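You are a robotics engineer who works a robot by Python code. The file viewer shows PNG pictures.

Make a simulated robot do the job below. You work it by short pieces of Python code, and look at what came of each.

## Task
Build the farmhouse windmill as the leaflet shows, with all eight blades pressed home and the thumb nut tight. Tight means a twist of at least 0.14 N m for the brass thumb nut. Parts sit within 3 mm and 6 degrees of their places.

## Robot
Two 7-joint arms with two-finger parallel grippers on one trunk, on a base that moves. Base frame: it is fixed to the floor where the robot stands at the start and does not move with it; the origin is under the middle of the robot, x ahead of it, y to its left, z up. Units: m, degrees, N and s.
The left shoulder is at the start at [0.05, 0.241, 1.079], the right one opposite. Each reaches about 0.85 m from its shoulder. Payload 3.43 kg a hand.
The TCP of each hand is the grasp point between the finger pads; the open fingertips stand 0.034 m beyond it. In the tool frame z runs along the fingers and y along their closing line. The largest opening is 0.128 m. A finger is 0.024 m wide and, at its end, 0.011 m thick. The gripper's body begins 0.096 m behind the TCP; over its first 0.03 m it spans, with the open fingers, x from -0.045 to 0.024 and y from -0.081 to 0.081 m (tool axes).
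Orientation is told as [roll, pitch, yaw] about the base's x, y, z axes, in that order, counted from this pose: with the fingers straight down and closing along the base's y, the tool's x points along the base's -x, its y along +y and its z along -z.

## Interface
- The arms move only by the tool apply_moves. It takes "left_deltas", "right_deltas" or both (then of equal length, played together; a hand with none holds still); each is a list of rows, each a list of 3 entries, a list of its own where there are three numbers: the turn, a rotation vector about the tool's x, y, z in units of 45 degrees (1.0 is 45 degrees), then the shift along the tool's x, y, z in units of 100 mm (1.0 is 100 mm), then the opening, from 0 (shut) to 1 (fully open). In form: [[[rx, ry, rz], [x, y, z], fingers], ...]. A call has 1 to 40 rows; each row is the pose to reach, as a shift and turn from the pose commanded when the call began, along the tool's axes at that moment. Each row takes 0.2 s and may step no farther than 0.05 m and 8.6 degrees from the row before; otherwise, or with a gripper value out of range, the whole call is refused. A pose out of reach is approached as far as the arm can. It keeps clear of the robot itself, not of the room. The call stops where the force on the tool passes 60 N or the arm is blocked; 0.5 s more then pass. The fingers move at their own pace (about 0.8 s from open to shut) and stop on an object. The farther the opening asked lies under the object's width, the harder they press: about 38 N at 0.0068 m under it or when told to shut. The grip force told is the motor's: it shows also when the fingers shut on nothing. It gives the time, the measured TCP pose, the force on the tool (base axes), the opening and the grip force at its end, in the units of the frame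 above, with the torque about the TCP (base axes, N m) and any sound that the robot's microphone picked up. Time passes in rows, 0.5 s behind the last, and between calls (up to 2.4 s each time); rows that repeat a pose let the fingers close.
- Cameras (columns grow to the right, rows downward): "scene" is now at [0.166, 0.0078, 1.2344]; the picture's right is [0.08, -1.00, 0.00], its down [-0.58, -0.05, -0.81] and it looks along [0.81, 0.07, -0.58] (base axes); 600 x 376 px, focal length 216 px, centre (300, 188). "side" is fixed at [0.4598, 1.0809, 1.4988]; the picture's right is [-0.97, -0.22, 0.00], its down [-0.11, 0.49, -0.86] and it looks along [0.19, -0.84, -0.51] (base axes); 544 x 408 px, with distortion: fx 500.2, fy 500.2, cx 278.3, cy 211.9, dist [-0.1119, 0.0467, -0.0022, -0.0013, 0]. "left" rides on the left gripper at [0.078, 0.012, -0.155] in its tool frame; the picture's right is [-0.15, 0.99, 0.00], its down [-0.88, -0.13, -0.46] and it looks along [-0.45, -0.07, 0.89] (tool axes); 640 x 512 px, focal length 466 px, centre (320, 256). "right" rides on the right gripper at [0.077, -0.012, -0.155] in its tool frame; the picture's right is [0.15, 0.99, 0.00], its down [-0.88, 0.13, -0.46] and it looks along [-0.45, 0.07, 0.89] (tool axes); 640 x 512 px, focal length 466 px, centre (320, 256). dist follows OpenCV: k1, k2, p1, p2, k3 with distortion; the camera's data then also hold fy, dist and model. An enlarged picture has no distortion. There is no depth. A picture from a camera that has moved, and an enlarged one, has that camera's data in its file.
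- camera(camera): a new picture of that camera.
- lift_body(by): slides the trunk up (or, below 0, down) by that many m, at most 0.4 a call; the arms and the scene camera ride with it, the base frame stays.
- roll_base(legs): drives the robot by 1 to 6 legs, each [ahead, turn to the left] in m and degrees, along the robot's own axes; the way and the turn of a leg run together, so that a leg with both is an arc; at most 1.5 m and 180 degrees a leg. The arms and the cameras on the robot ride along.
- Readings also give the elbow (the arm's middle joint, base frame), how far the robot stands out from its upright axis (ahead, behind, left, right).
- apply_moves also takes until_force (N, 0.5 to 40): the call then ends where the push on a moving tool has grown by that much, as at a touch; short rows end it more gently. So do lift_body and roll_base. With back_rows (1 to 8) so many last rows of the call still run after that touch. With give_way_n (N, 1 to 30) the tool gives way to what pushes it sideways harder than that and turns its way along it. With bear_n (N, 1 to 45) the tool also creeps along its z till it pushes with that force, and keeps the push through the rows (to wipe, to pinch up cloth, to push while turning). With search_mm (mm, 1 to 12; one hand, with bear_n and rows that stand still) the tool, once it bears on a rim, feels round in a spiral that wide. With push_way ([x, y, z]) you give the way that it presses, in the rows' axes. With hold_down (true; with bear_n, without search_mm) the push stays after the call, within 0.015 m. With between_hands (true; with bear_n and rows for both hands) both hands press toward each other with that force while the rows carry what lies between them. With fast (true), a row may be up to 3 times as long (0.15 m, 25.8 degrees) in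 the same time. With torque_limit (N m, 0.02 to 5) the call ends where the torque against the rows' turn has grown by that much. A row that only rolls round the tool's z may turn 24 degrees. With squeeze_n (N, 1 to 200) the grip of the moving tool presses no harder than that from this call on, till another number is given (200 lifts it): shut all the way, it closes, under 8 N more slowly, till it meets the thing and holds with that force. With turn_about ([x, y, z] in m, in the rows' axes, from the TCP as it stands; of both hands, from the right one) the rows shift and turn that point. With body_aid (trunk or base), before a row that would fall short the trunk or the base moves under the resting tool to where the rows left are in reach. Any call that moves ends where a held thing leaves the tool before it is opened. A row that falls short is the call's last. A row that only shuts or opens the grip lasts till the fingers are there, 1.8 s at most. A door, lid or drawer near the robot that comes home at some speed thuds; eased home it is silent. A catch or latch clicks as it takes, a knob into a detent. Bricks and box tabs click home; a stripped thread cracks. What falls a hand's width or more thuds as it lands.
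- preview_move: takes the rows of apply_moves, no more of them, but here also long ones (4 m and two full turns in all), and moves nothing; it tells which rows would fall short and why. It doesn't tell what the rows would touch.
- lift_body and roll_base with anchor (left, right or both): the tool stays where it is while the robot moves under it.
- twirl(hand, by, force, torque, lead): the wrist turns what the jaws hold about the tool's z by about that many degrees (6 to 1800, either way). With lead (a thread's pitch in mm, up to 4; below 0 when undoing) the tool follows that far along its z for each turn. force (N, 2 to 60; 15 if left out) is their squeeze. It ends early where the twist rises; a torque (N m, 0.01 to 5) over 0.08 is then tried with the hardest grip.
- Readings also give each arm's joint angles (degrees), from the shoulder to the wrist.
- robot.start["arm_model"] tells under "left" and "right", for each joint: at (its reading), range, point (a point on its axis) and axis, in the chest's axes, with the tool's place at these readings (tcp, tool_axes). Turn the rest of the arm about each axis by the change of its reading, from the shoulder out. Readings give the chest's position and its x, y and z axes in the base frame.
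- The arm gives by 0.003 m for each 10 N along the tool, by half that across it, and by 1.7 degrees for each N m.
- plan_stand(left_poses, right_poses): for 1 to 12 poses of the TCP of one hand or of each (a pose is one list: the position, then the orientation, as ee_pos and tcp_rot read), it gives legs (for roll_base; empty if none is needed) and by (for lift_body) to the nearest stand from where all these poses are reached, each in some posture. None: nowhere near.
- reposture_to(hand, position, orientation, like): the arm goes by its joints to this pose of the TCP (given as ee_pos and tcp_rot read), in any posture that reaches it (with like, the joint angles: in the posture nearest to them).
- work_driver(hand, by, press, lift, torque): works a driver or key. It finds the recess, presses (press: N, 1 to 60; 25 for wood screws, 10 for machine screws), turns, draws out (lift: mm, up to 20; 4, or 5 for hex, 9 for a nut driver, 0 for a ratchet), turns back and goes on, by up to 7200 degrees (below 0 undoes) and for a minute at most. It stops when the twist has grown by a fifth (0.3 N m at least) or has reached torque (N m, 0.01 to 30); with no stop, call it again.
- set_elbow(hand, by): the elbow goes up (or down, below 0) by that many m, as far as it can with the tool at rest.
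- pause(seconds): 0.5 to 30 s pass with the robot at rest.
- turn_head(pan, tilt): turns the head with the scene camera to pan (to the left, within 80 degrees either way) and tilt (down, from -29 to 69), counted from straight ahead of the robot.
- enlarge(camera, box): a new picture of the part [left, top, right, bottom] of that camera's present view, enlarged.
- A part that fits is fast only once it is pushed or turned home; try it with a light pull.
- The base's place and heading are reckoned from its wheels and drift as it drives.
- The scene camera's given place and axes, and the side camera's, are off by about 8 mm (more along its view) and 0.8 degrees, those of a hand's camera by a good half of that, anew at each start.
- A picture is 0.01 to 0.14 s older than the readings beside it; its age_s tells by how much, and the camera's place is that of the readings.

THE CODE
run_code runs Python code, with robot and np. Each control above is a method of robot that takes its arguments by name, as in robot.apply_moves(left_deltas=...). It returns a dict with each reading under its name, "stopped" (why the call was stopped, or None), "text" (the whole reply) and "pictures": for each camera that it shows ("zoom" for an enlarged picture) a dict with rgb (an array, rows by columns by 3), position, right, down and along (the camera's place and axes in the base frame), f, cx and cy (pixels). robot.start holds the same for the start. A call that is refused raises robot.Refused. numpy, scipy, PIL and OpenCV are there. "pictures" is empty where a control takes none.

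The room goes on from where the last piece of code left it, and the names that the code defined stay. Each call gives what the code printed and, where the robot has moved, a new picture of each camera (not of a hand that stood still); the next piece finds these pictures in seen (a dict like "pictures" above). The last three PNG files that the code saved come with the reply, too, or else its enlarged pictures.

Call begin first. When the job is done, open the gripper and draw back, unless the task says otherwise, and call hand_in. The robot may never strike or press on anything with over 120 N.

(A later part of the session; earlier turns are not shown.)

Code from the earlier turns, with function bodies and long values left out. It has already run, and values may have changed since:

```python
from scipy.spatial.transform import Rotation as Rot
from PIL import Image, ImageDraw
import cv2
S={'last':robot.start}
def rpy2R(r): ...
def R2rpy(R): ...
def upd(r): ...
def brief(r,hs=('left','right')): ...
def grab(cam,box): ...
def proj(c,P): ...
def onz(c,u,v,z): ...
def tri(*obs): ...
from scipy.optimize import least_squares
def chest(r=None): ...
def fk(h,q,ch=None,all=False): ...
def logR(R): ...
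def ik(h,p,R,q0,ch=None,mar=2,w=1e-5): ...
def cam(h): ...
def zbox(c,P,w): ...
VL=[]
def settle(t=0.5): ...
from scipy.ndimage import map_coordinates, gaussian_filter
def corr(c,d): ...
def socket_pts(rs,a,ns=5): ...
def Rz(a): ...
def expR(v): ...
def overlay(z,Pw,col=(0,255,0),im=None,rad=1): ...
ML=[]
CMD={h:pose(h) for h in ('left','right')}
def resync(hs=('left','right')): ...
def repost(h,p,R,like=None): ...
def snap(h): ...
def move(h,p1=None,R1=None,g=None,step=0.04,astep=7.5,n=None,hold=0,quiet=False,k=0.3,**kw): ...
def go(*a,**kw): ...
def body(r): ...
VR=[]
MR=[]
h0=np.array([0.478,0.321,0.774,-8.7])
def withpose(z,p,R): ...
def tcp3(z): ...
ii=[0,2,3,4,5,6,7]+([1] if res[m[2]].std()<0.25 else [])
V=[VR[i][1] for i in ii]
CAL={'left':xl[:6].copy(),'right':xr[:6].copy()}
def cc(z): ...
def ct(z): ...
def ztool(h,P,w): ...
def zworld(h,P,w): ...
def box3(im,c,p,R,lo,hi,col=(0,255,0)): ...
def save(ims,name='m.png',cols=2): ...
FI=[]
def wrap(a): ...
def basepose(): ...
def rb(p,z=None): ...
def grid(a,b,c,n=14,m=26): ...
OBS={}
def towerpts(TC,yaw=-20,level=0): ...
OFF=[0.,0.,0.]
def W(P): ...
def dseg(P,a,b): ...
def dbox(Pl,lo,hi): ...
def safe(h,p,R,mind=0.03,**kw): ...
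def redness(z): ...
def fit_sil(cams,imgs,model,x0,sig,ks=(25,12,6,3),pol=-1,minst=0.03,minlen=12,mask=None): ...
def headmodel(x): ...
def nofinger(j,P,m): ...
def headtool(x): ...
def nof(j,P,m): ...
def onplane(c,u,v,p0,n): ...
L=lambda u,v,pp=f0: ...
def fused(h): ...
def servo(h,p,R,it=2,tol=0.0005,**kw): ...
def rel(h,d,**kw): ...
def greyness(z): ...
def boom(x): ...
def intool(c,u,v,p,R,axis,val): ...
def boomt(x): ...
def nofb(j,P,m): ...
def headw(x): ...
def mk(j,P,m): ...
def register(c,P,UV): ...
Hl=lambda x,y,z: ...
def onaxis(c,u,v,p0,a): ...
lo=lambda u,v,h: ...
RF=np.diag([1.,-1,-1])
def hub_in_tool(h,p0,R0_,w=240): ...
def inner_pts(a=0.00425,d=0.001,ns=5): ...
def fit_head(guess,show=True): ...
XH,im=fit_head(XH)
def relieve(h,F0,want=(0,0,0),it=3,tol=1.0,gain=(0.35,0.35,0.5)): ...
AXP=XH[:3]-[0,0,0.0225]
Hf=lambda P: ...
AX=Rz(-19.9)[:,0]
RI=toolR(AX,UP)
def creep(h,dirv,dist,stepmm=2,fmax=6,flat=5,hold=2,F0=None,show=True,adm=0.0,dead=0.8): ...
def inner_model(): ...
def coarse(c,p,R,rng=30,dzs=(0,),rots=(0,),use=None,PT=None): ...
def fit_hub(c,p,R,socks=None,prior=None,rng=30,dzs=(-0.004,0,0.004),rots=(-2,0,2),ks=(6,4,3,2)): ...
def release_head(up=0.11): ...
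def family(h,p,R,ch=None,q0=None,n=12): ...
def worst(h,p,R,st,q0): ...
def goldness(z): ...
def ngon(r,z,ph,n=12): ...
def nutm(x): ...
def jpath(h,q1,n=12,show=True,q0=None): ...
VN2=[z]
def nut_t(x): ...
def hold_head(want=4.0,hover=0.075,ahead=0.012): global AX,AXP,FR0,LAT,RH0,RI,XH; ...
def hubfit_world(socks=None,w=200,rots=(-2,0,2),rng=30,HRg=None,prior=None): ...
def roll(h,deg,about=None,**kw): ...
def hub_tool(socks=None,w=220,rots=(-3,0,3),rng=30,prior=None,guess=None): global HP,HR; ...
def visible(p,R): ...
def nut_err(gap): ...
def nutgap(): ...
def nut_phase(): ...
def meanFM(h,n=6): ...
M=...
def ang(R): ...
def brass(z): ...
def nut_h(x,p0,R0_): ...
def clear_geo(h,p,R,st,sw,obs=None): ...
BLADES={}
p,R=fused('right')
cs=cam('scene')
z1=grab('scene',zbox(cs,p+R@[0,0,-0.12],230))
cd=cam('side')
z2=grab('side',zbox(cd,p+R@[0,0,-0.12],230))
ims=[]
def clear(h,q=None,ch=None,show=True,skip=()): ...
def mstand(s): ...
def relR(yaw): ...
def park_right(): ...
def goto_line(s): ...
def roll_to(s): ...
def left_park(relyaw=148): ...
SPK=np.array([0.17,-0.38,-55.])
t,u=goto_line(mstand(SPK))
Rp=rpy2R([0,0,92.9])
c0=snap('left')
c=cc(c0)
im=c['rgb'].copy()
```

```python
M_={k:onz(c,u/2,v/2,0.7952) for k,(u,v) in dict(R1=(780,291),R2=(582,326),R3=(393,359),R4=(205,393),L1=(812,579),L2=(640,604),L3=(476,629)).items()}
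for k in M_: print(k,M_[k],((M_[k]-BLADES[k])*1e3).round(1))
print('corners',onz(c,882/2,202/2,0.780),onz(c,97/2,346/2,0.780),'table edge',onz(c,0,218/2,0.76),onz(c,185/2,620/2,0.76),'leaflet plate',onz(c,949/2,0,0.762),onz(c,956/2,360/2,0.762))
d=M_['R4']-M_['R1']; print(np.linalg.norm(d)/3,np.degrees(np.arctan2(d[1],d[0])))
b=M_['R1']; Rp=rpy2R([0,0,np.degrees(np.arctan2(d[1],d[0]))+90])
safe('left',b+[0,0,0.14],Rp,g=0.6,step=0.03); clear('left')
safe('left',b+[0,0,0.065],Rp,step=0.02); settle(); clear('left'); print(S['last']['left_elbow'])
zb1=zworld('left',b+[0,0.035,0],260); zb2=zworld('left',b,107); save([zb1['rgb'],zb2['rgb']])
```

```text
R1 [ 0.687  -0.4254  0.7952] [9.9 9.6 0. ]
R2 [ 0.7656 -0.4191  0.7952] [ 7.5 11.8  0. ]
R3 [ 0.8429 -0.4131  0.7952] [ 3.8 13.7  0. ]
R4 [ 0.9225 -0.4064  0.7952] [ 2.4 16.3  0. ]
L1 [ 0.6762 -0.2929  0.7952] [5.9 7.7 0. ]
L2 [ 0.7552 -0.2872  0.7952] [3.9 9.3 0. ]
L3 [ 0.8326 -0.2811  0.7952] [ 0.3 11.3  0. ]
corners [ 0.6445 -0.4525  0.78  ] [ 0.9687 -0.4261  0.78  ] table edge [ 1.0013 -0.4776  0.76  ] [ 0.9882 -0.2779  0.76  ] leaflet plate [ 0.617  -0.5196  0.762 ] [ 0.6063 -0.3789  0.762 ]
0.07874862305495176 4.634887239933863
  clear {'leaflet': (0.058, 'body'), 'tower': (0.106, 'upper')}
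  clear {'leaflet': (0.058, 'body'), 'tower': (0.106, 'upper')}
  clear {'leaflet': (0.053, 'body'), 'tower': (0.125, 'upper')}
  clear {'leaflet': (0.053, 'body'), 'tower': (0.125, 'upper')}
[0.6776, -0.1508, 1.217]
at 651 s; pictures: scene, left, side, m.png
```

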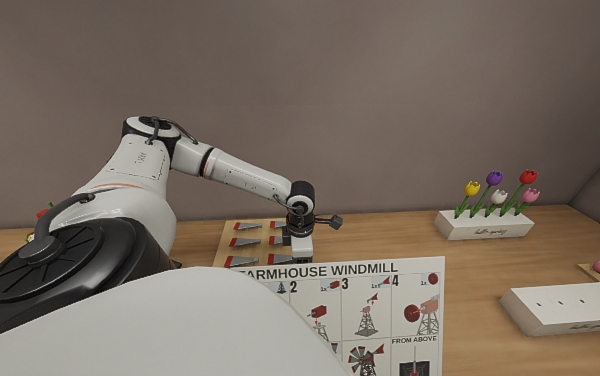

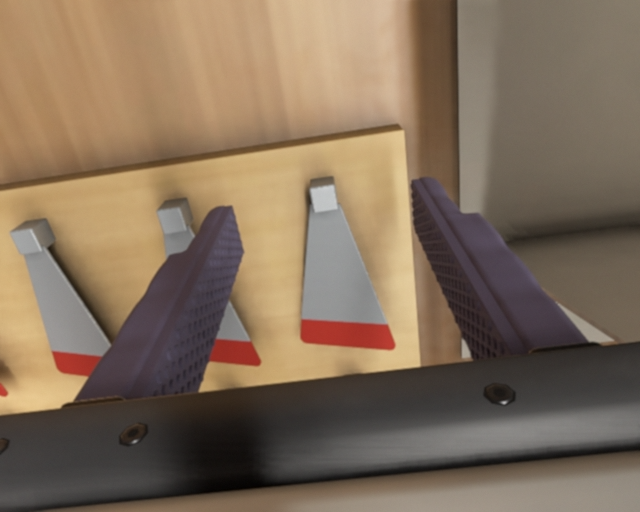

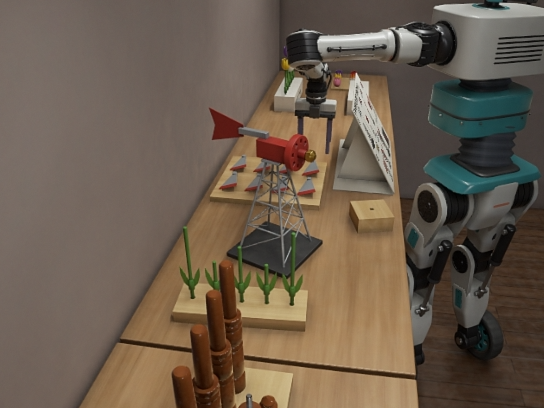

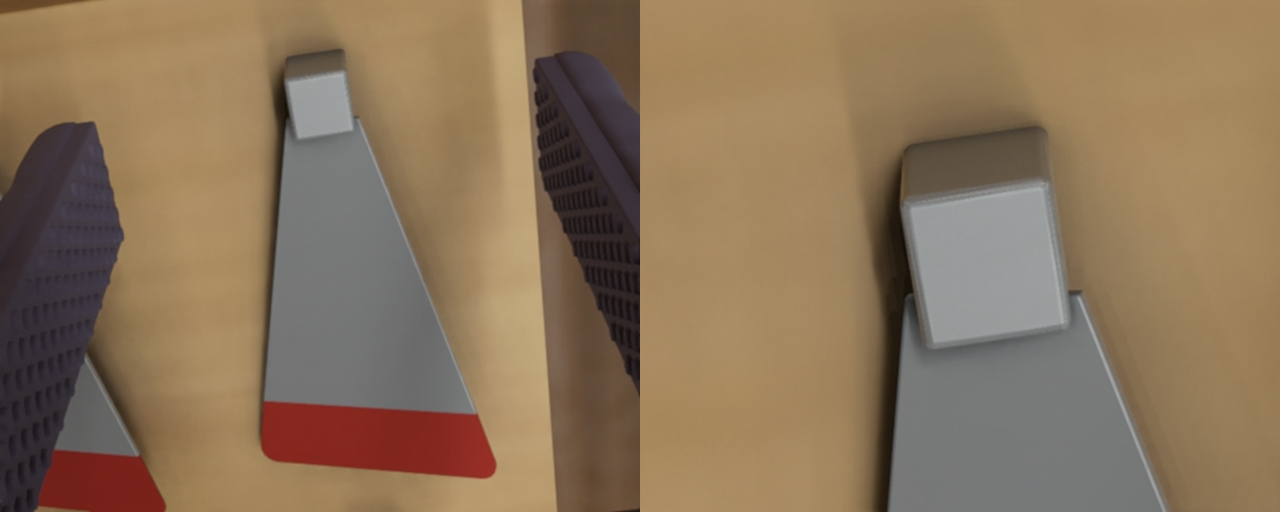

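```python
ROW=0.0790
for nm,y0 in (('L',0.0),('R',-0.1335)):
    for i in range(4): BLADES[nm+str(i+1)]=np.array([0.7505,-0.2975,0.7952])+Rz(2.9)@[ROW*(i-1),y0,0]
def set_off(mp,op,dyaw):
    OFF[2]=dyaw; OFF[0]=OFF[1]=0; d=np.array(op)[:2]-W(np.r_[mp[:2],0])[:2]; OFF[0],OFF[1]=d; print('  OFF',np.round(OFF,4))
set_off(BLADES['R1'],M_['R1'],1.73); print({k:((W(BLADES[k])-M_[k])*1e3).round(1) for k in M_})
c1,c2=cc(zb1),cc(zb2)
top=np.array([onz(c2,*q,0.7952) for q in [(271,208),(400,189),(422,320),(292,341)]]); cen=top.mean(0); print(cen)
yaw=94.63; Rb=Rz(yaw); Lb=lambda P:(Rb.T@(P-cen)*1e3).round(2)
print('flat',[Lb(p) for p in top])
print('outer',[Lb(onz(c2,*q,0.7945)) for q in [(261,205),(410,181),(431,327),(286,349)]])
nb=Rb@np.array([0,-0.322,1]); pv=cen+[0,0,-0.0035]
print('vane root',[Lb(onplane(c2,*q,pv,nb)) for q in [(267,297),(442,293),(248,510),(527,510)]])
print('vane',[Lb(onplane(c1,*q,pv,nb)) for q in [(264,401),(478,414),(290,462),(470,477),(275,260),(418,260)]])
for h in (0.013,0.014,0.015): print('inner bottom',h,[Lb(onz(c2,*q,0.7952-h)) for q in [(275,143),(398,127)]])
```

```text
OFF [0.0016 0.0099 1.73  ]
{'R1': array([0., 0., 0.]), 'R2': array([0.2, 0.1, 0. ]), 'R3': array([1.6, 0.4, 0. ]), 'R4': array([0.8, 0. , 0. ]), 'L1': array([ 0.1,  0.5, -0. ]), 'L2': array([-0.2,  1.2,  0. ]), 'L3': array([1.2, 1.4, 0. ])}
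[ 0.6856 -0.4252  0.7952]
flat [array([-5.89, -5.44,  0.  ]), array([-5.91,  5.36,  0.  ]), array([5.79, 5.62, 0.  ]), array([ 6.01, -5.54,  0.  ])]
outer [array([-6.04, -6.27, -0.7 ]), array([-6.24,  6.26, -0.7 ]), array([ 6.8 ,  6.28, -0.7 ]), array([ 6.92, -6.21, -0.7 ])]
vane root [array([ 3.94, -7.46, -5.9 ]), array([ 4.03,  7.59, -1.05]), array([ 24.42, -12.52,  -7.53]), array([24.46, 12.32,  0.47])]
vane [array([ 77.11, -25.03, -11.56]), array([77.15, 25.1 ,  4.58]), array([ 95.37, -21.5 , -10.42]), array([95.61, 21.78,  3.51]), array([ 37.79, -15.72,  -8.56]), array([37.25, 15.91,  1.62])]
inner bottom 0.013 [array([ -7.38,  -5.06, -13.  ]), array([ -7.2,   5.7, -13. ])]
inner bottom 0.014 [array([ -7.07,  -5.13, -14.  ]), array([ -6.89,   5.68, -14.  ])]
inner bottom 0.015 [array([ -6.77,  -5.19, -15.  ]), array([ -6.59,   5.66, -15.  ])]
at 651 s; pictures: none, as the robot has not moved
```

```python
def logim(c):
    if 'L' not in c: c['L']=np.stack([gaussian_filter(np.log(c['rgb'][...,k].astype(float)+12),0.8) for k in range(3)],-1)
    return c['L']
def cedge(c,P,T,k):
    uv=np.atleast_2d(proj(c,P)); t=np.atleast_2d(proj(c,P+T*1e-4))-uv; t/=np.linalg.norm(t,axis=1)[:,None]; n=np.stack([-t[:,1],t[:,0]],1)
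    s=np.arange(-k-1,k+1.01,0.25); L=logim(c); D=0
    for ch in range(3):
        prof=0
        for a in (-2,0,2):
            q=uv[:,None]+n[:,None]*s[None,:,None]+a*t[:,None]-0.5; prof=prof+map_coordinates(L[...,ch],[q[...,1],q[...,0]],order=1,mode='nearest')/3
        D=D+gaussian_filter(np.gradient(prof,0.25,axis=1),(0,2))**2
    D=np.sqrt(D); i=np.argmax(D*np.exp(-0.5*(s/(k*0.9))**2),1); st=D[np.arange(len(P)),i]*((i>1)&(i<len(s)-2)); H,Wd=L.shape[:2]
    return uv+n*s[i][:,None],n,st*((uv[:,0]>3)&(uv[:,0]<Wd-3)&(uv[:,1]>3)&(uv[:,1]<H-3))
def segs(*S_):
    P=[];T=[]
    for a,b,n in S_:
        a=np.array(a,float);b=np.array(b,float); P.append(np.linspace(a,b,n)); T.append(np.tile((b-a)/np.linalg.norm(b-a),(n,1)))
    return np.vstack(P)*1e-3,np.vstack(T)
hw=lambda s:7.62+0.2385*(s-4.0)
vz=lambda s,y:(s,y,-3.5+0.322*y)
def E_vane(s0=8,s1=74,n=14): return [(vz(s0,hw(s0)),vz(s1,hw(s1)),n),(vz(s0,-hw(s0)),vz(s1,-hw(s1)),n)]
def E_red(y=22,n=10): return [(vz(77.13,-y),vz(77.13,y),n),(vz(95.5,-y),vz(95.5,y),n)]
E_flat=[((-5.9,-4,0),(-5.9,4,0),6),((5.9,-4,0),(5.9,4,0),6),((-4,5.5,0),(4,5.5,0),6),((-4,-5.5,0),(4,-5.5,0),6)]
def fit_edges(cams,PTs,p,R,sig,ks=(10,6,3,2),minst=0.02,vis=None,quiet=False):
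    """6-dof fit about (p,R); sig = prior widths (3 m, 3 deg) in the part's own axes"""
    sig=np.r_[sig[:3],np.radians(sig[3:])]; x=np.zeros(6); pose_=lambda x:(p+R@x[:3],R@expR(x[3:]))
    for k in ks:
        pp,RR=pose_(x); M=[]
        for j,(c,(P,T)) in enumerate(zip(cams,PTs)):
            uv,n,st=cedge(c,P@RR.T+pp,T@RR.T,k*c['f']/1500 if k>4 else k)
            M.append((uv,n,st*(1 if vis is None else vis(c,P@RR.T+pp))))
        def f(y):
            pp,RR=pose_(y); return np.concatenate([((proj(c,P@RR.T+pp)-uv)*n).sum(1)[st>minst] for c,(P,T),(uv,n,st) in zip(cams,PTs,M)]+[y/sig*1.5])
        s=least_squares(f,x,x_scale=sig,loss='cauchy',f_scale=max(1.5,k/4)); x=s.x
    res=s.fun[:-6]; pp,RR=pose_(x); ims=[overlay(c,(P@RR.T+pp)[m[2]>minst]) for c,(P,T),m in zip(cams,PTs,M)]
    info='n %d/%d inl %d med %.2f'%(len(res),sum(len(P) for P,T in PTs),(np.abs(res)<1.5).sum(),np.median(np.abs(res)))
    return pp,RR,info,ims
def unhidden(c,P,w=None):
    """points (tool frame camera) not behind the fingers or the body"""
    w=c.get('w',S['last']['left_gripper_width']) if w is None else w; o=np.array(c['position']); ok=np.ones(len(P),bool)
    for t in np.linspace(0.01,0.75,150):
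        Q=P+(o-P)*t; th=np.where(Q[:,2]>-0.004,0.0115,0.02); ay=np.abs(Q[:,1])
        ok&=~((np.abs(Q[:,0])<0.0128)&(Q[:,2]<0.0345)&(ay>w/2-0.0004)&(ay<w/2+th))&~((Q[:,0]<0.026)&(Q[:,2]<-0.094))
    return ok
def blade_in_tool(pg,Rg,sig,ks=(14,8,4,3,2),extra_edges=[]):
    z1=ztool('left',pg+Rg@[0.035,0,-0.003],280); z2=ztool('left',pg,107)
    return fit_edges([ct(z1),ct(z2)],[segs(*E_vane(),*E_red()),segs(*E_flat,*E_vane(5,18,6),*extra_edges)],pg,Rg,sig,ks=ks,vis=unhidden)
m=fused('left'); pb,Rb_,info,ims=blade_in_tool(m[1].T@(cen-m[0]),m[1].T@Rz(94.63),[.003,.003,.0007,1.5,1.5,3])
print(info,m[0]+m[1]@pb,Rot.from_matrix(m[1]@Rb_).as_euler('xyz',degrees=True)); save(ims)
```

```text
n 84/84 inl 80 med 0.26 [ 0.6857 -0.425   0.7955] [-0.0675  0.1809 94.6038]
at 651 s; pictures: m.png
```

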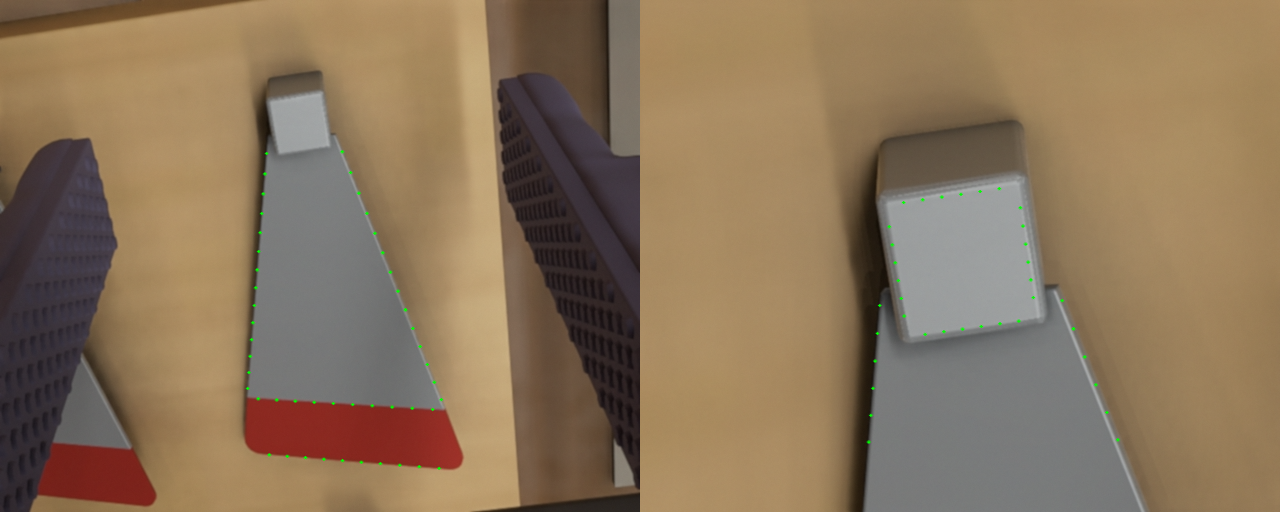

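```python
BP,BR=m[0]+m[1]@pb,m[1]@Rb_; byaw=Rot.from_matrix(BR).as_euler('xyz',degrees=True)[2]
Rg=rpy2R([0,0,byaw+9.5])
go('left',BP+[0,0,0.046]-Rz(byaw)@[0.006,0,0],Rg,g=0,hold=4,step=0.01); F0=np.array(settle(1.0)['left_force'])
m=servo('left',BP+[0,0,0.038]-Rz(byaw)@[0.006,0,0],Rg)
lg=creep('left',[0,0,-1],0.009,1,fmax=3,F0=F0); settle(); m=fused('left'); print('tip z',m[0][2]-0.034)
z=ztool('left',[0,0,0.026],107); im=z['rgb'].copy(); w=S['last']['left_gripper_width']
for sg in (-1,1): box3(im,ct(z),np.zeros(3),np.eye(3),[-0.012,sg*w/2,0.0],[0.012,sg*(w/2+0.011),0.034])
save([im],cols=1)
r=rel('left',[0,0,0.012],step=0.006,quiet=True)
```

```text
servo err mm [-0.4  0.1  1.1] deg [-0.04  0.19 -0.19]
  cmd 1.0 moved 2.3 axial -0.7 lat [-0.4 -0.2  0. ] M [0.02, 0.0, 0.01]
  cmd 2.0 moved 2.8 axial -0.5 lat [0.5 0.4 0. ] M [-0.01, 0.03, 0.01]
  cmd 3.0 moved 2.7 axial -1.2 lat [-0.1 -0.2  0. ] M [0.03, -0.02, 0.01]
  cmd 4.0 moved 3.6 axial -0.6 lat [0.7 0.  0. ] M [0.0, -0.02, 0.01]
  cmd 5.0 moved 3.6 axial -0.1 lat [ 0.1 -0.5  0. ] M [-0.03, 0.02, -0.01]
  cmd 6.0 moved 5.3 axial -0.8 lat [-0.4  0.3  0. ] M [-0.01, -0.01, 0.03]
  cmd 7.0 moved 7.8 axial -0.5 lat [ 0.3 -0.5  0. ] M [0.04, 0.02, -0.01]
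  cmd 8.0 moved 7.9 axial 1.8 lat [-0.6 -0.2  0. ] M [-0.01, -0.02, -0.02]
  cmd 9.0 moved 7.9 axial 4.4 lat [0.8 0.7 0. ] M [0.06, -0.02, 0.02]
tip z 0.7935496365868095
at 664 s; pictures: scene, left, side, m.png
```

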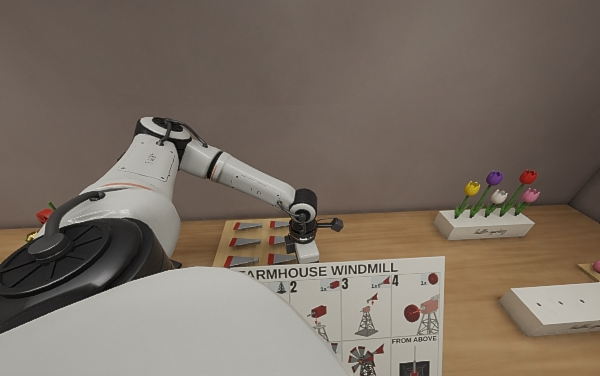

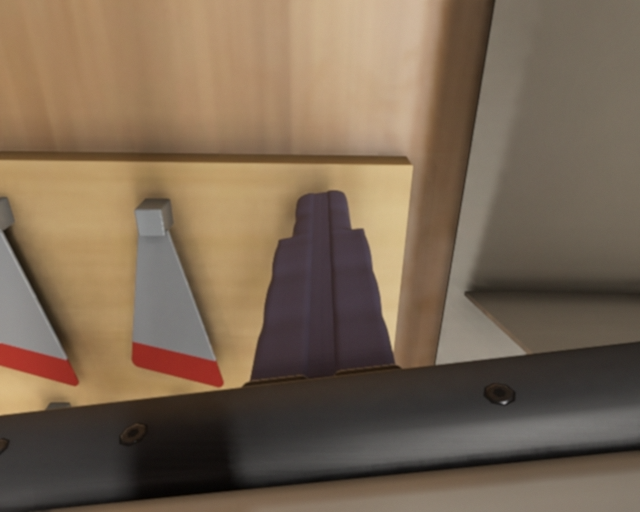

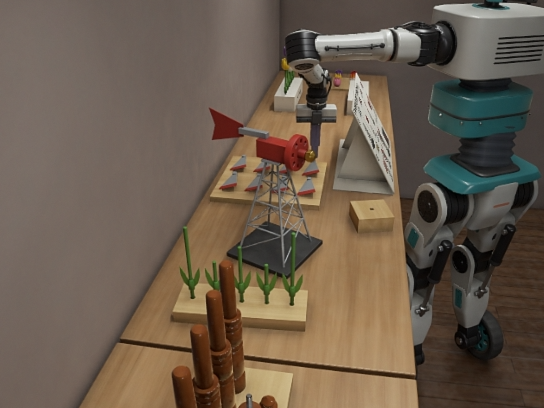

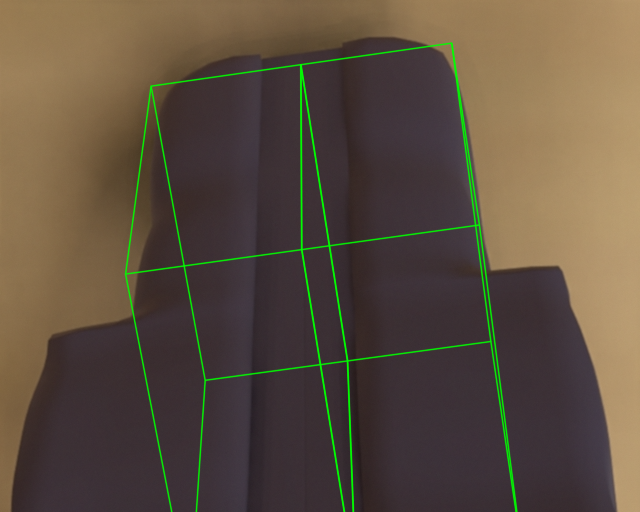

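```python
zf=z
def joint2(views,meas,hub0,fing,st=0.0004,sr=0.04):
    n=len(views); P,_=socket_pts(0.029,0.00523)
    def f(x):
        d=x[:6]; p=hub0[:3]+x[6:9]; R=Rz(hub0[3]+np.degrees(x[9])); Pw=P@R.T+p; out=[]
        for i,(z,(uv,nn,ok)) in enumerate(zip(views,meas)):
            e=x[10+6*i:16+6*i]; zc=corr(z,d+e)
            out.append((((proj(zc,Pw)-uv)*nn).sum(1))[ok]/0.6); out.append(e[:3]/st); out.append(e[3:]/np.radians(sr))
        out.append(d[:3]/0.005); out.append(d[3:]/np.radians(0.6)); out.append([(p[2]-0.7745)/0.0006])
        for z,Pt,uv in fing: out.append((proj(corr(withpose(z,np.zeros(3),np.eye(3)),d),Pt)-uv)/3.0)
        return np.concatenate(out)
    s=least_squares(f,np.zeros(10+6*n),x_scale=1e-3,loss='soft_l1',f_scale=3); e=s.x[10:].reshape(-1,6)
    print('dt',(s.x[:3]*1e3).round(2),'dr',np.degrees(s.x[3:6]).round(3),'hub',hub0[:3]+s.x[6:9],'cost %.1f'%s.cost,'rms',(e[:,:3].std()*1e3).round(2),'fing',(s.fun[len(s.fun)-2*len(fing):]*3).round(1)); return s.x[:6]
VLf=[withpose(VL[i][1],*tcp3(VL[i][1])) for i in range(1,9)]
d0=joint2(VLf,ML[1:],h0,[]); d1=joint2(VLf,ML[1:],h0,[(zf,[0.012,0,0.0338],[302,53])])
VRf=[withpose(z,*tcp3(z)) for z in V]
e0=joint2(VRf,M,h0,[]); e1=joint2(VRf,M,h0,[(FI[2][0],[0.012,-0.0153/2-0.0008,0.0338],[334,69]),(FI[3][0],[0.012,0.0153/2+0.0008,0.0338],[357,75])])
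print(CAL)
for nm,d in (('old',CAL['left']),('new',d1)):
    vv=[corr(withpose(z,*tcp3(z)),d) for z in VN2]; print(nm,'nut top',tri((vv[0],309.5,277),(vv[1],320.5,278.5),(vv[2],334,271)))
```

```text
dt [-1.86  0.93 -2.78] dr [ 0.227 -0.026  0.153] hub [0.4779 0.3201 0.7745] cost 64.9 rms 0.4 fing []
dt [-1.94  1.57 -3.24] dr [ 0.238 -0.017  0.139] hub [0.4781 0.3201 0.7751] cost 67.8 rms 0.42 fing [-0.4  4.6]
Traceback (most recent call last):
  File "code103", line 18, in <module>
    e0=joint2(VRf,M,h0,[]); e1=joint2(VRf,M,h0,[(FI[2][0],[0.012,-0.0153/2-0.0008,0.0338],[334,69]),(FI[3][0],[0.012,0.0153/2+0.0008,0.0338],[357,75])])
  File "code103", line 13, in joint2
    s=least_squares(f,np.zeros(10+6*n),x_scale=1e-3,loss='soft_l1',f_scale=3); e=s.x[10:].reshape(-1,6)
  File "code103", line 7, in f
    for i,(z,(uv,nn,ok)) in enumerate(zip(views,meas)):
             ^^^^^^^^^^
TypeError: cannot unpack non-iterable numpy.float64 object
at 664 s; pictures: none, as the robot has not moved
```

```python
VRf=[withpose(VR[i][1],*tcp3(VR[i][1])) for i in ii]; Mm=[MR[i] for i in ii]
e0=joint2(VRf,Mm,h0,[]); e1=joint2(VRf,Mm,h0,[(FI[2][0],[0.012,-0.0153/2-0.0008,0.0338],[334,69]),(FI[3][0],[0.012,0.0153/2+0.0008,0.0338],[357,75])])
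print(CAL)
for nm,d in (('old',CAL['left']),('new',d1)):
    vv=[corr(withpose(z,*tcp3(z)),d) for z in VN2]; print(nm,'nut top',tri((vv[0],309.5,277),(vv[1],320.5,278.5),(vv[2],334,271)))
```

```text
dt [-1.7   0.98  5.24] dr [ 0.19   0.341 -0.204] hub [0.4791 0.3188 0.7747] cost 97.5 rms 0.31 fing []
dt [-1.48  0.65  5.49] dr [ 0.173  0.314 -0.178] hub [0.4792 0.3188 0.7744] cost 98.7 rms 0.32 fing [-0.3 -0.9  2.5 -1.8]
{'left': array([-0.0019,  0.0009, -0.0027,  0.004 , -0.0003,  0.0025]), 'right': array([-0.0017,  0.0017,  0.0036,  0.0033,  0.0057, -0.0031])}
old nut top (array([0.4612, 0.1295, 0.7773]), array([0.0005, 0.0003, 0.0001]))
new nut top (array([0.4612, 0.1295, 0.7789]), array([0.0005, 0.0004, 0.0002]))
at 664 s; pictures: none, as the robot has not moved
```

```python
CAL={'left':d1.copy(),'right':e1.copy()}
ZT=0.7940
for k in BLADES: BLADES[k][2]=ZT
c1,c2=cc(zb1),cc(zb2)
top=np.array([onz(c2,*q,ZT) for q in [(271,208),(400,189),(422,320),(292,341)]]); cen=top.mean(0); print(cen)
pv=cen+[0,0,-0.0035]
print('flat',[Lb(p) for p in top]); print('vane root',[Lb(onplane(c2,*q,pv,nb)) for q in [(267,297),(442,293)]])
vv=[Lb(onplane(c1,*q,pv,nb)) for q in [(264,401),(478,414),(290,462),(470,477)]]; print(vv)
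SRED=(vv[0][0]+vv[1][0])/2; STIP=(vv[2][0]+vv[3][0])/2; HWR=(vv[1][1]-vv[0][1])/2
hw=lambda s:7.65+(HWR-7.65)/(SRED-4.0)*(s-4.0)
def E_red(y=22,n=10): return [(vz(SRED,-y),vz(SRED,y),n),(vz(STIP,-y),vz(STIP,y),n)]
PHI=9.5; DEP=0.0043
RBT=RF@Rz(180-PHI); PBT=np.array([-0.0016,0,0.034-DEP]); print(RBT[:,0],RBT[:,2])
def tool_for_blade(p,R): Rt=R@RBT.T; return p-Rt@PBT,Rt
pg,Rg=tool_for_blade(cen,Rz(94.6)); print(pg,R2rpy(Rg))
go('left',pg+[0,0,0.02],Rg,g=0.5,hold=4,step=0.01); settle()
m=fused('left'); pb,Rb_,info,ims=blade_in_tool(m[1].T@(cen-m[0]),m[1].T@Rz(94.6),[.003,.003,.001,1,1,3]); print(info,pb*1e3,np.degrees(logR(Rb_@RBT.T)),m[0]+m[1]@pb)
go('left',CMD['left'][0]+m[1]@(pb-PBT-[0,0,0.006]),g=0.2,hold=4,step=0.007,k=0); settle()
m=fused('left'); pb,Rb_,info,ims2=blade_in_tool(PBT+[0,0,0.006],RBT,[.003,.003,.001,1,1,3]); print(info,pb*1e3,np.degrees(logR(Rb_@RBT.T)),m[0]+m[1]@pb); save(ims+ims2)
```

```text
[ 0.6857 -0.4242  0.794 ]
flat [array([-5.94, -5.49,  0.  ]), array([-5.96,  5.41,  0.  ]), array([5.84, 5.67, 0.  ]), array([ 6.07, -5.59,  0.  ])]
vane root [array([ 3.96, -7.52, -5.92]), array([ 4.06,  7.66, -1.03])]
[array([ 77.78, -25.24, -11.63]), array([77.81, 25.33,  4.66]), array([ 96.19, -21.68, -10.48]), array([96.44, 21.99,  3.58])]
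[-0.9863 -0.165   0.    ] [ 0.  0. -1.]
[ 0.6861 -0.4257  0.8237] [  0.    0.  104.1]
n 76/84 inl 74 med 0.24 [-2.191  -2.3645 50.1642] [ 0.1478  0.4021 -0.0469] [ 0.6865 -0.4246  0.7946]
n 47/84 inl 45 med 0.32 [-2.5288 -0.108  36.4374] [0.3176 0.9047 0.4353] [ 0.6856 -0.4238  0.7944]
at 668 s; pictures: scene, left, side, m.png
```

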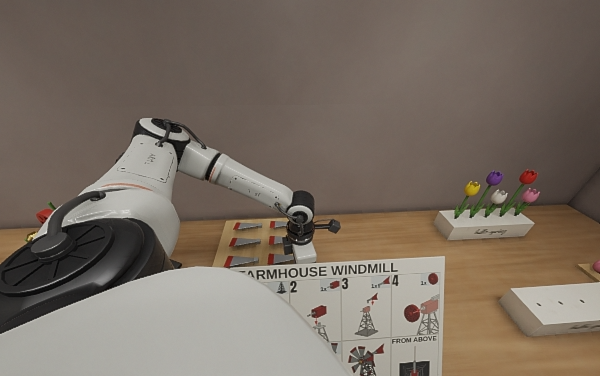

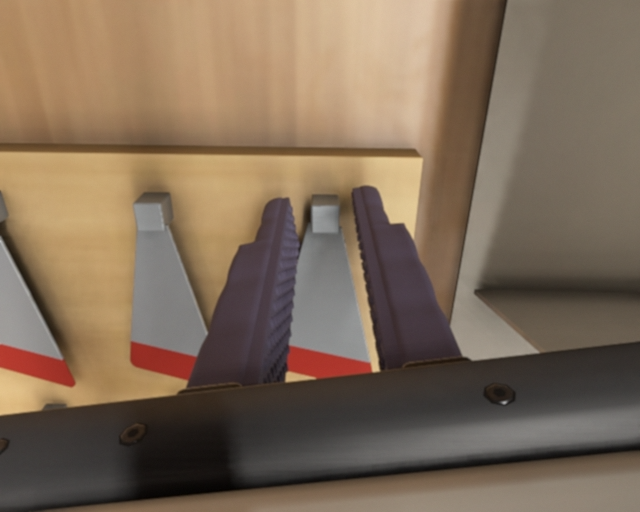

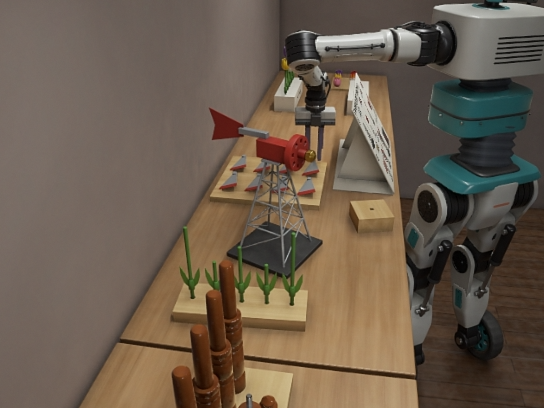

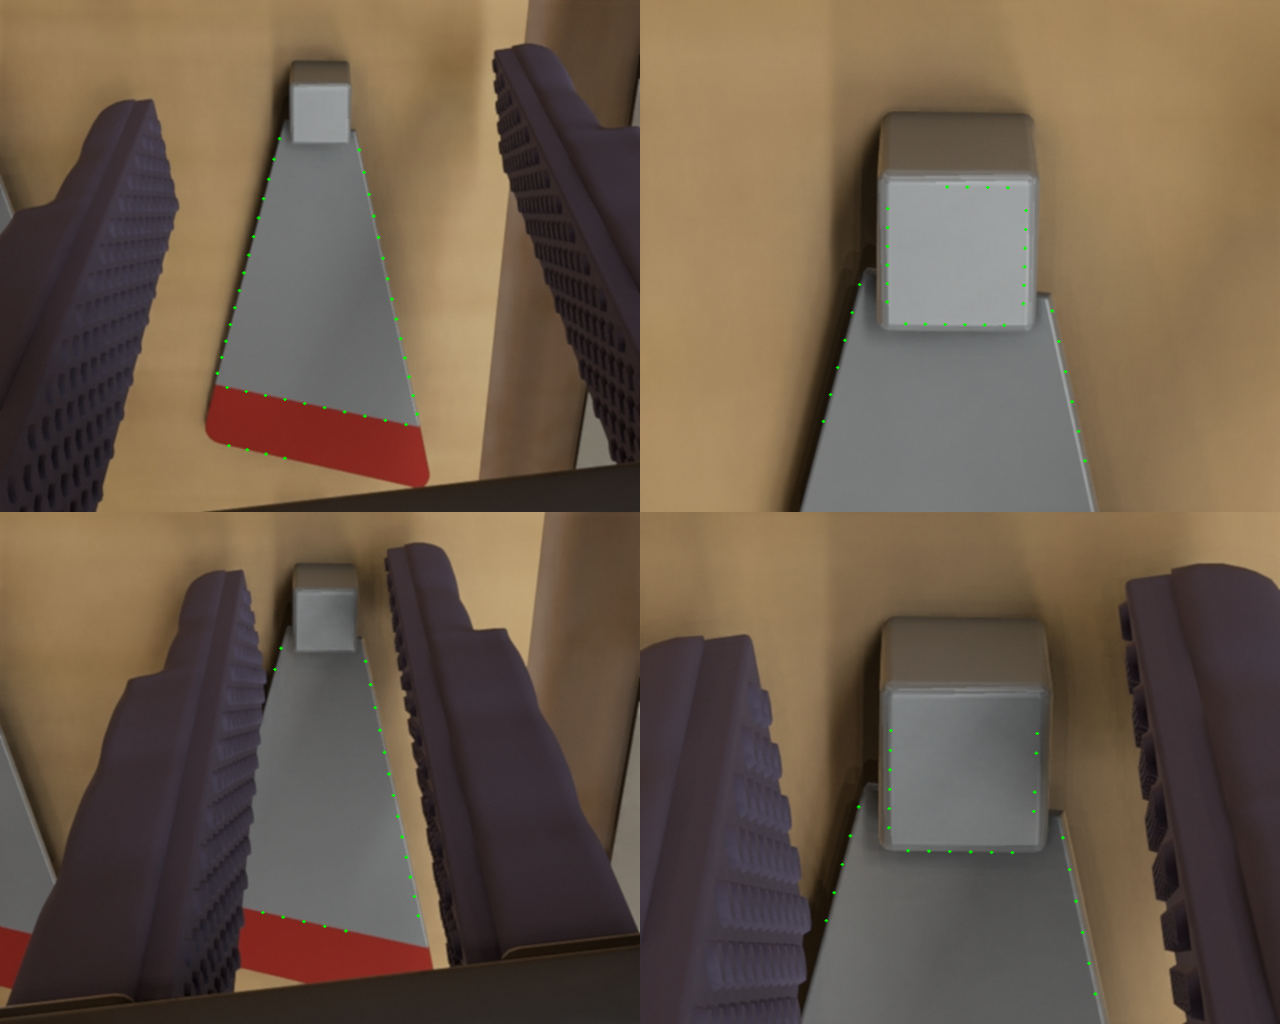

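```python
E_blk=[((6.45,-4.5,-0.44),(6.45,4.5,-0.44),7),((-6.45,-5,-14.56),(-6.45,5,-14.56),8),((-4.5,6.5,-0.7),(2.5,6.5,-0.7),5),((-4.5,-6.5,-0.7),(2.5,-6.5,-0.7),5)]
def blade_in_tool(pg,Rg,sig,ks=(14,8,4,3,2),edges=None):
    z1=ztool('left',pg+Rg@[0.035,0,-0.003],280); z2=ztool('left',pg,107)
    return fit_edges([ct(z1),ct(z2)],[segs(*E_vane(),*E_red()),segs(*(edges or E_blk),*E_vane(5,18,6))],pg,Rg,sig,ks=ks,vis=unhidden)
def see_blade(pg,zsig=0.0004):
    m=fused('left'); pg=np.array(pg); pg[2]=(m[0][2]+(m[1]@[pg[0],pg[1],0])[2]-ZT)/-m[1][2,2]
    pb,Rb_,info,ims=blade_in_tool(pg,RBT,[.003,.003,zsig,0.7,0.7,3]); print('  ',info,'root',(pb*1e3).round(1),'kin z %.1f'%(pg[2]*1e3),'rot',np.degrees(logR(Rb_@RBT.T)).round(1)); return pb,Rb_,m,ims
pb,Rb_,m,ims=see_blade(pb)
for i in range(3):
    d=pb-PBT
    if abs(d[2])<0.0005 and np.abs(d[:2]).max()<0.0008: break
    rel('left',m[1]@d*(1 if i==0 else 0.8),step=0.004,hold=2,quiet=True); settle(); pb,Rb_,m,ims=see_blade(PBT)
save(ims); brief(S['last'],('left',))
```

```text
n 57/85 inl 53 med 0.67 root [-0.6  0.3 34.1] kin z 36.9 rot [-2.   0.4  0.6]
   n 56/85 inl 48 med 0.58 root [-1.7  1.  30. ] kin z 32.4 rot [-3.6 -0.1  0.4]
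   n 49/85 inl 49 med 0.28 root [-3.2  0.1 33.7] kin z 31.5 rot [ 0.6 -0.   0.4]
   n 47/85 inl 47 med 0.28 root [ 1.9 -0.  21.6] kin z 28.2 rot [-0.5  2.5  0.5]
t=671.3 stopped=None
 left p=[0.6853, -0.4244, 0.8219] rpy=[0.3, 0.1, 103.9] F=[-0.1, 0.2, 0.7] M=[0.01, 0.03, 0.02] w=0.0259 g=0.0 q=[89.2, 79.9, -122.4, 114.0, -104.9, 59.9, 17.3]
at 671 s; pictures: scene, left, side, m.png
```

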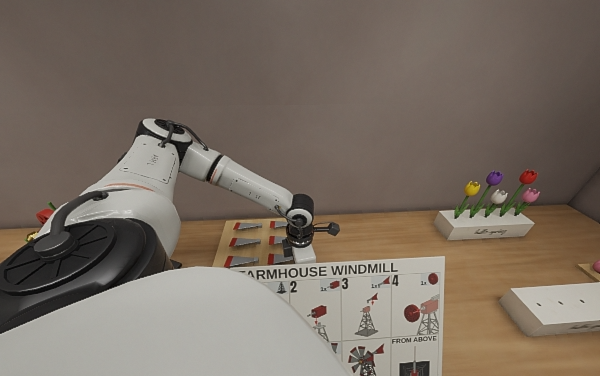

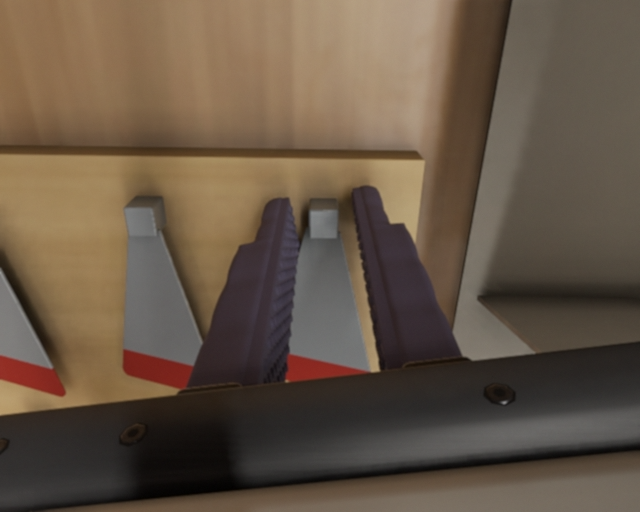

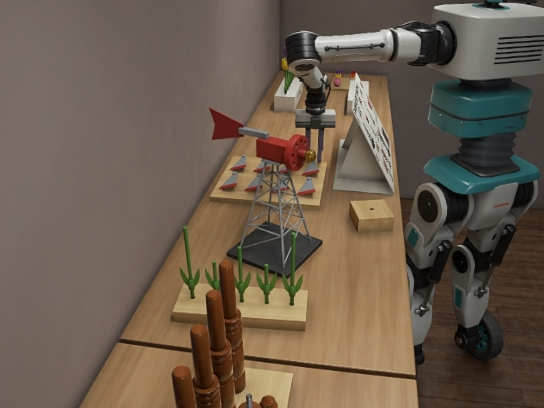

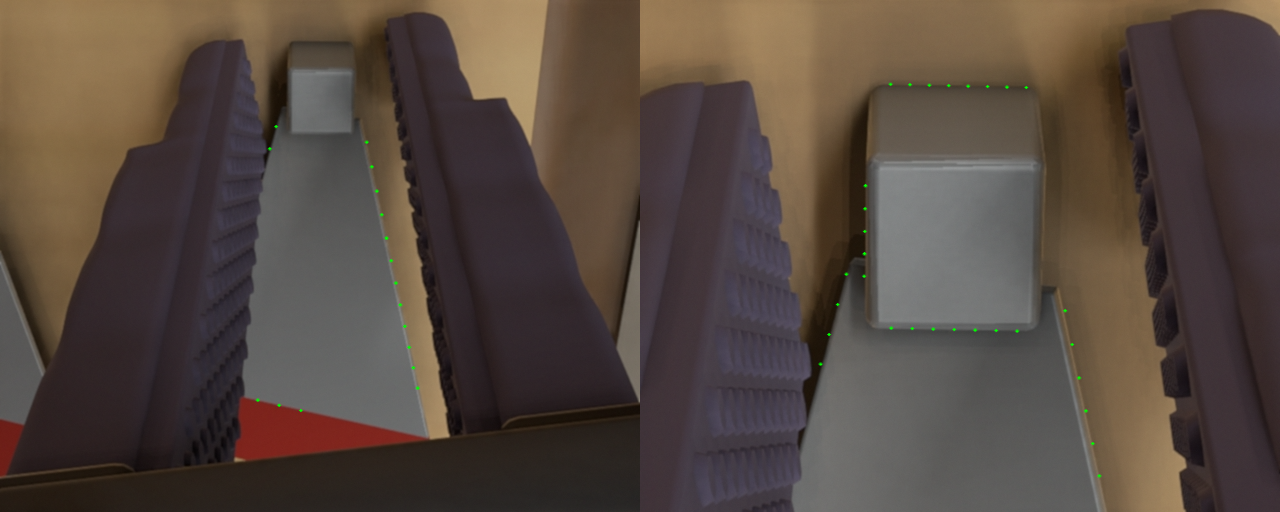

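```python
import inspect
def fit_free(cams,PTs,p,R,free,sig,ks=(10,6,3,2),minst=0.02,vis=None):
    """fit only the dofs in free (part axes: 0-2 shift, 3-5 turn), gaussian priors sig (m, deg), robust edges"""
    sig=np.array([s if i<3 else np.radians(s) for i,s in zip(free,sig)]); x=np.zeros(len(free))
    def pose_(y):
        v=np.zeros(6); v[free]=y; return p+R@v[:3],R@expR(v[3:])
    for k in ks:
        pp,RR=pose_(x); M=[]; fs=max(1.5,k/4)
        for c,(P,T) in zip(cams,PTs):
            uv,n,st=cedge(c,P@RR.T+pp,T@RR.T,k*c['f']/1500 if k>4 else k)
            M.append((uv,n,st*(1 if vis is None else vis(c,P@RR.T+pp))))
        def e(y):
            pp,RR=pose_(y); return np.concatenate([((proj(c,P@RR.T+pp)-uv)*n).sum(1)[st>minst] for c,(P,T),(uv,n,st) in zip(cams,PTs,M)])
        def f(y):
            r=e(y); return np.r_[np.sign(r)*fs*np.sqrt(np.log1p((r/fs)**2)),y/sig*1.5]
        x=least_squares(f,x,x_scale=sig).x
    res=e(x); pp,RR=pose_(x); ims=[overlay(c,(P@RR.T+pp)[m[2]>minst]) for c,(P,T),m in zip(cams,PTs,M)]
    return pp,RR,'n %d/%d inl %d med %.2f'%(len(res),sum(len(P) for P,T in PTs),(np.abs(res)<1.5).sum(),np.median(np.abs(res))),ims
def see_blade(pw,yaw,edges=None,ks=(14,8,4,3,2)):
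    """blade standing in the board: world guess -> world fit"""
    m=fused('left'); pg=m[1].T@(np.array([pw[0],pw[1],ZT])-m[0]); Rg=m[1].T@Rz(yaw)
    z1=ztool('left',pg+Rg@[0.035,0,-0.003],280); z2=ztool('left',pg,107)
    pb,Rb_,info,ims=fit_free([ct(z1),ct(z2)],[segs(*E_vane(),*E_red()),segs(*(edges or E_flat),*E_vane(5,18,6))],pg,Rg,[0,1,5],[.004,.004,4],ks=ks,vis=unhidden)
    pw=m[0]+m[1]@pb; Rw=m[1]@Rb_; yw=np.degrees(np.arctan2(Rw[1,0],Rw[0,0]))
    print('  ',info,'root in tool',(pb*1e3).round(1),'rot',np.degrees(logR(Rb_@RBT.T)).round(1),'world',pw.round(4),round(yw,1)); return pw,yw,ims
pw,yw=np.array([0.6857,-0.4240,ZT]),94.6
tp,Rt=tool_for_blade(pw,Rz(yw)); servo('left',tp,Rt)
pw2,yw2,ims=see_blade(pw,yw); save(ims)
```

```text
servo err mm [ 0.1 -0.1 -0.1] deg [-0.18 -0.13  0.19]
   n 42/84 inl 37 med 0.37 root in tool [-1.8 -0.7 29.5] rot [-0.1 -0.2  0.8] world [ 0.6865 -0.4238  0.794 ] 94.0
at 675 s; pictures: scene, side, m.png
```

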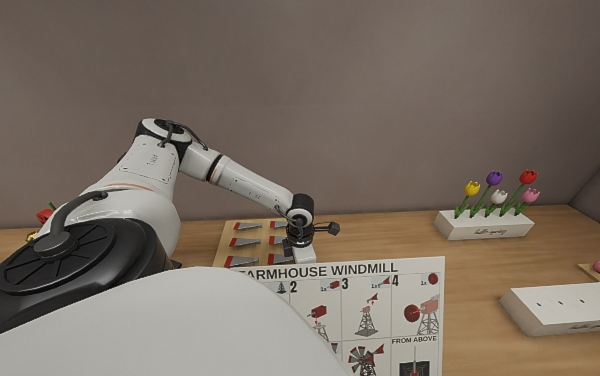

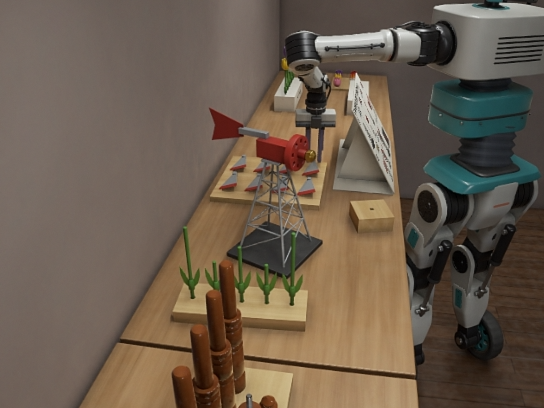

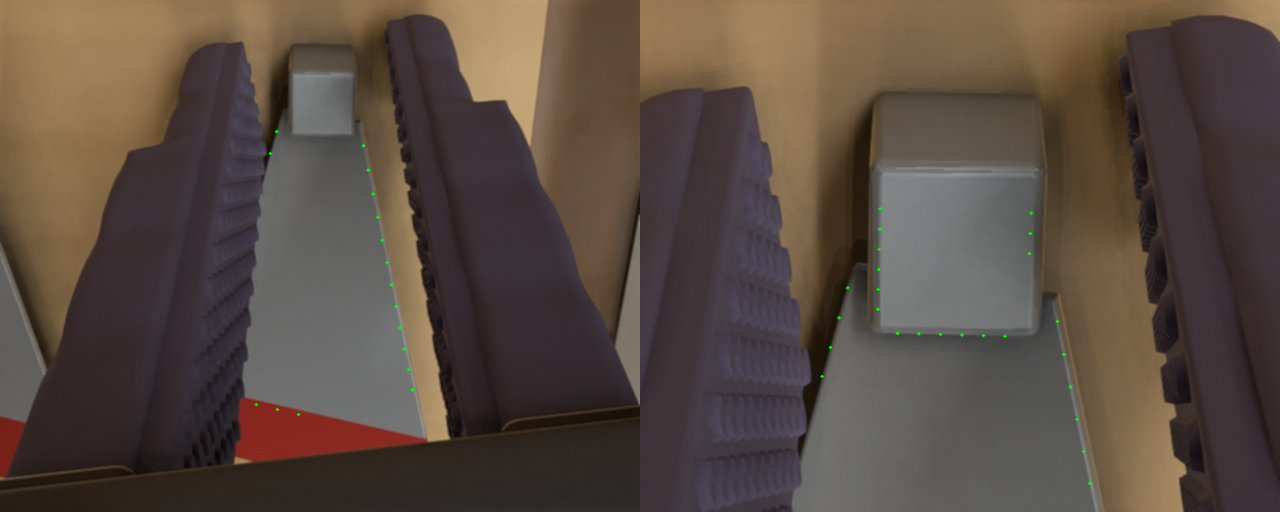

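```python
pw,yw=pw2,yw2
tp,Rt=tool_for_blade(pw,Rz(yw))
go('left',CMD['left'][0]+[0,0,0.016],step=0.008)
move('left',g=0,hold=4,k=0,quiet=True)
pt=pw+Rz(yw)@[-0.006,0,0.034+0.005]
servo('left',pt,Rt)
F0=np.array(settle(1.0)['left_force']); z0=fused('left')[0][2]
log=[]
for i in range(12):
    rel('left',[0,0,-0.001],quiet=True,hold=1); r=settle(0.5); f=np.array(r['left_force'])-F0; m=fused('left'); log.append((m[0][2]-0.034,f[2])); print(round(m[0][2]-0.034,4),f.round(1))
    if f[2]>4.5: break
z=ztool('left',[0,0,0.034],140)
rel('left',[0,0,0.012],quiet=True)
```

```text
servo err mm [ 0.7 -0.  -0.3] deg [-0.13  0.28  0.06]
0.7979 [0.  1.7 0.1]
0.7974 [-0.1  1.4  1.2]
0.7962 [-0.7  0.5  0.5]
0.7951 [-0.3  0.1  1. ]
0.7939 [ 1.3 -0.1  3.3]
0.7937 [-0.2  1.   4. ]
0.7941 [0.1 0.2 8.7]
at 689 s; pictures: scene, left, side, 906_zoom.png
```

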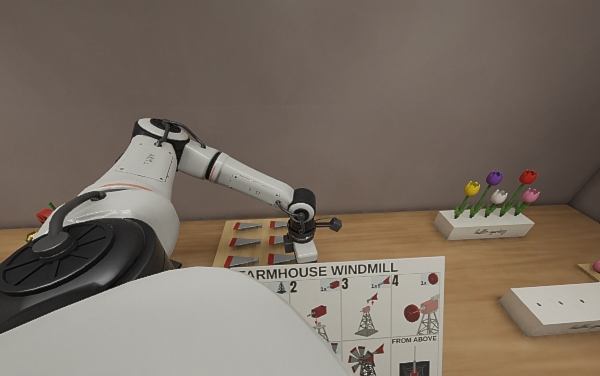

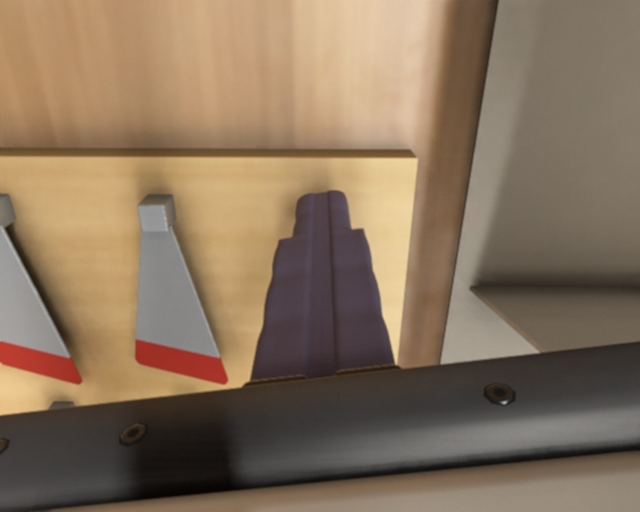

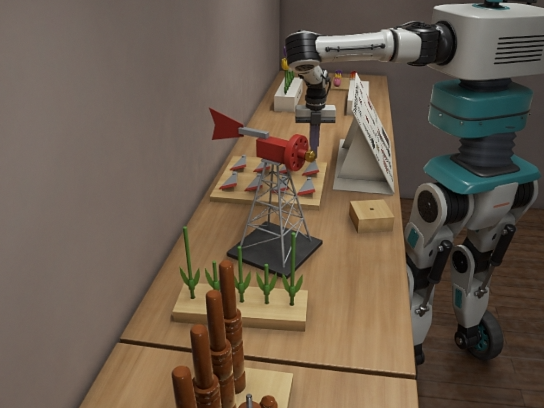

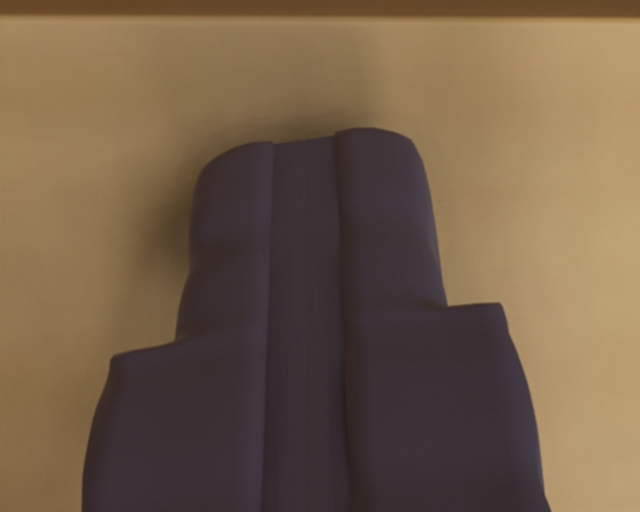

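```python
go('left',CMD['left'][0]+[0,0,0.004],g=0.2,hold=3)
go('left',tp+[0,0,0.012],Rt)
servo('left',tp,Rt,step=0.006)
pw3,yw3,ims=see_blade(pw,yw)
F0=np.array(settle(1.0)['left_force'])
r=move('left',g=0,hold=5,k=0,quiet=True); r=settle(1.0)
print('width',r['left_gripper_width'],'F',(np.array(r['left_force'])-F0).round(1),'M',r['left_moment'])
z1=ztool('left',PBT+RBT@[0.035,0,-0.003],280); z2=ztool('left',PBT,107)
save(ims+[z1['rgb'],z2['rgb']])
```

```text
servo err mm [-0.3 -0.   0.5] deg [-0.05 -0.16  0.04]
   n 39/84 inl 37 med 0.24 root in tool [-2.1 -0.4 30.2] rot [-0.1 -0.1 -0.1] world [ 0.6866 -0.4233  0.794 ] 94.1
width 0.0135 F [ 0.5 -0.1  0.9] M [-0.02, -0.02, 0.0]
at 698 s; pictures: scene, left, side, m.png
```

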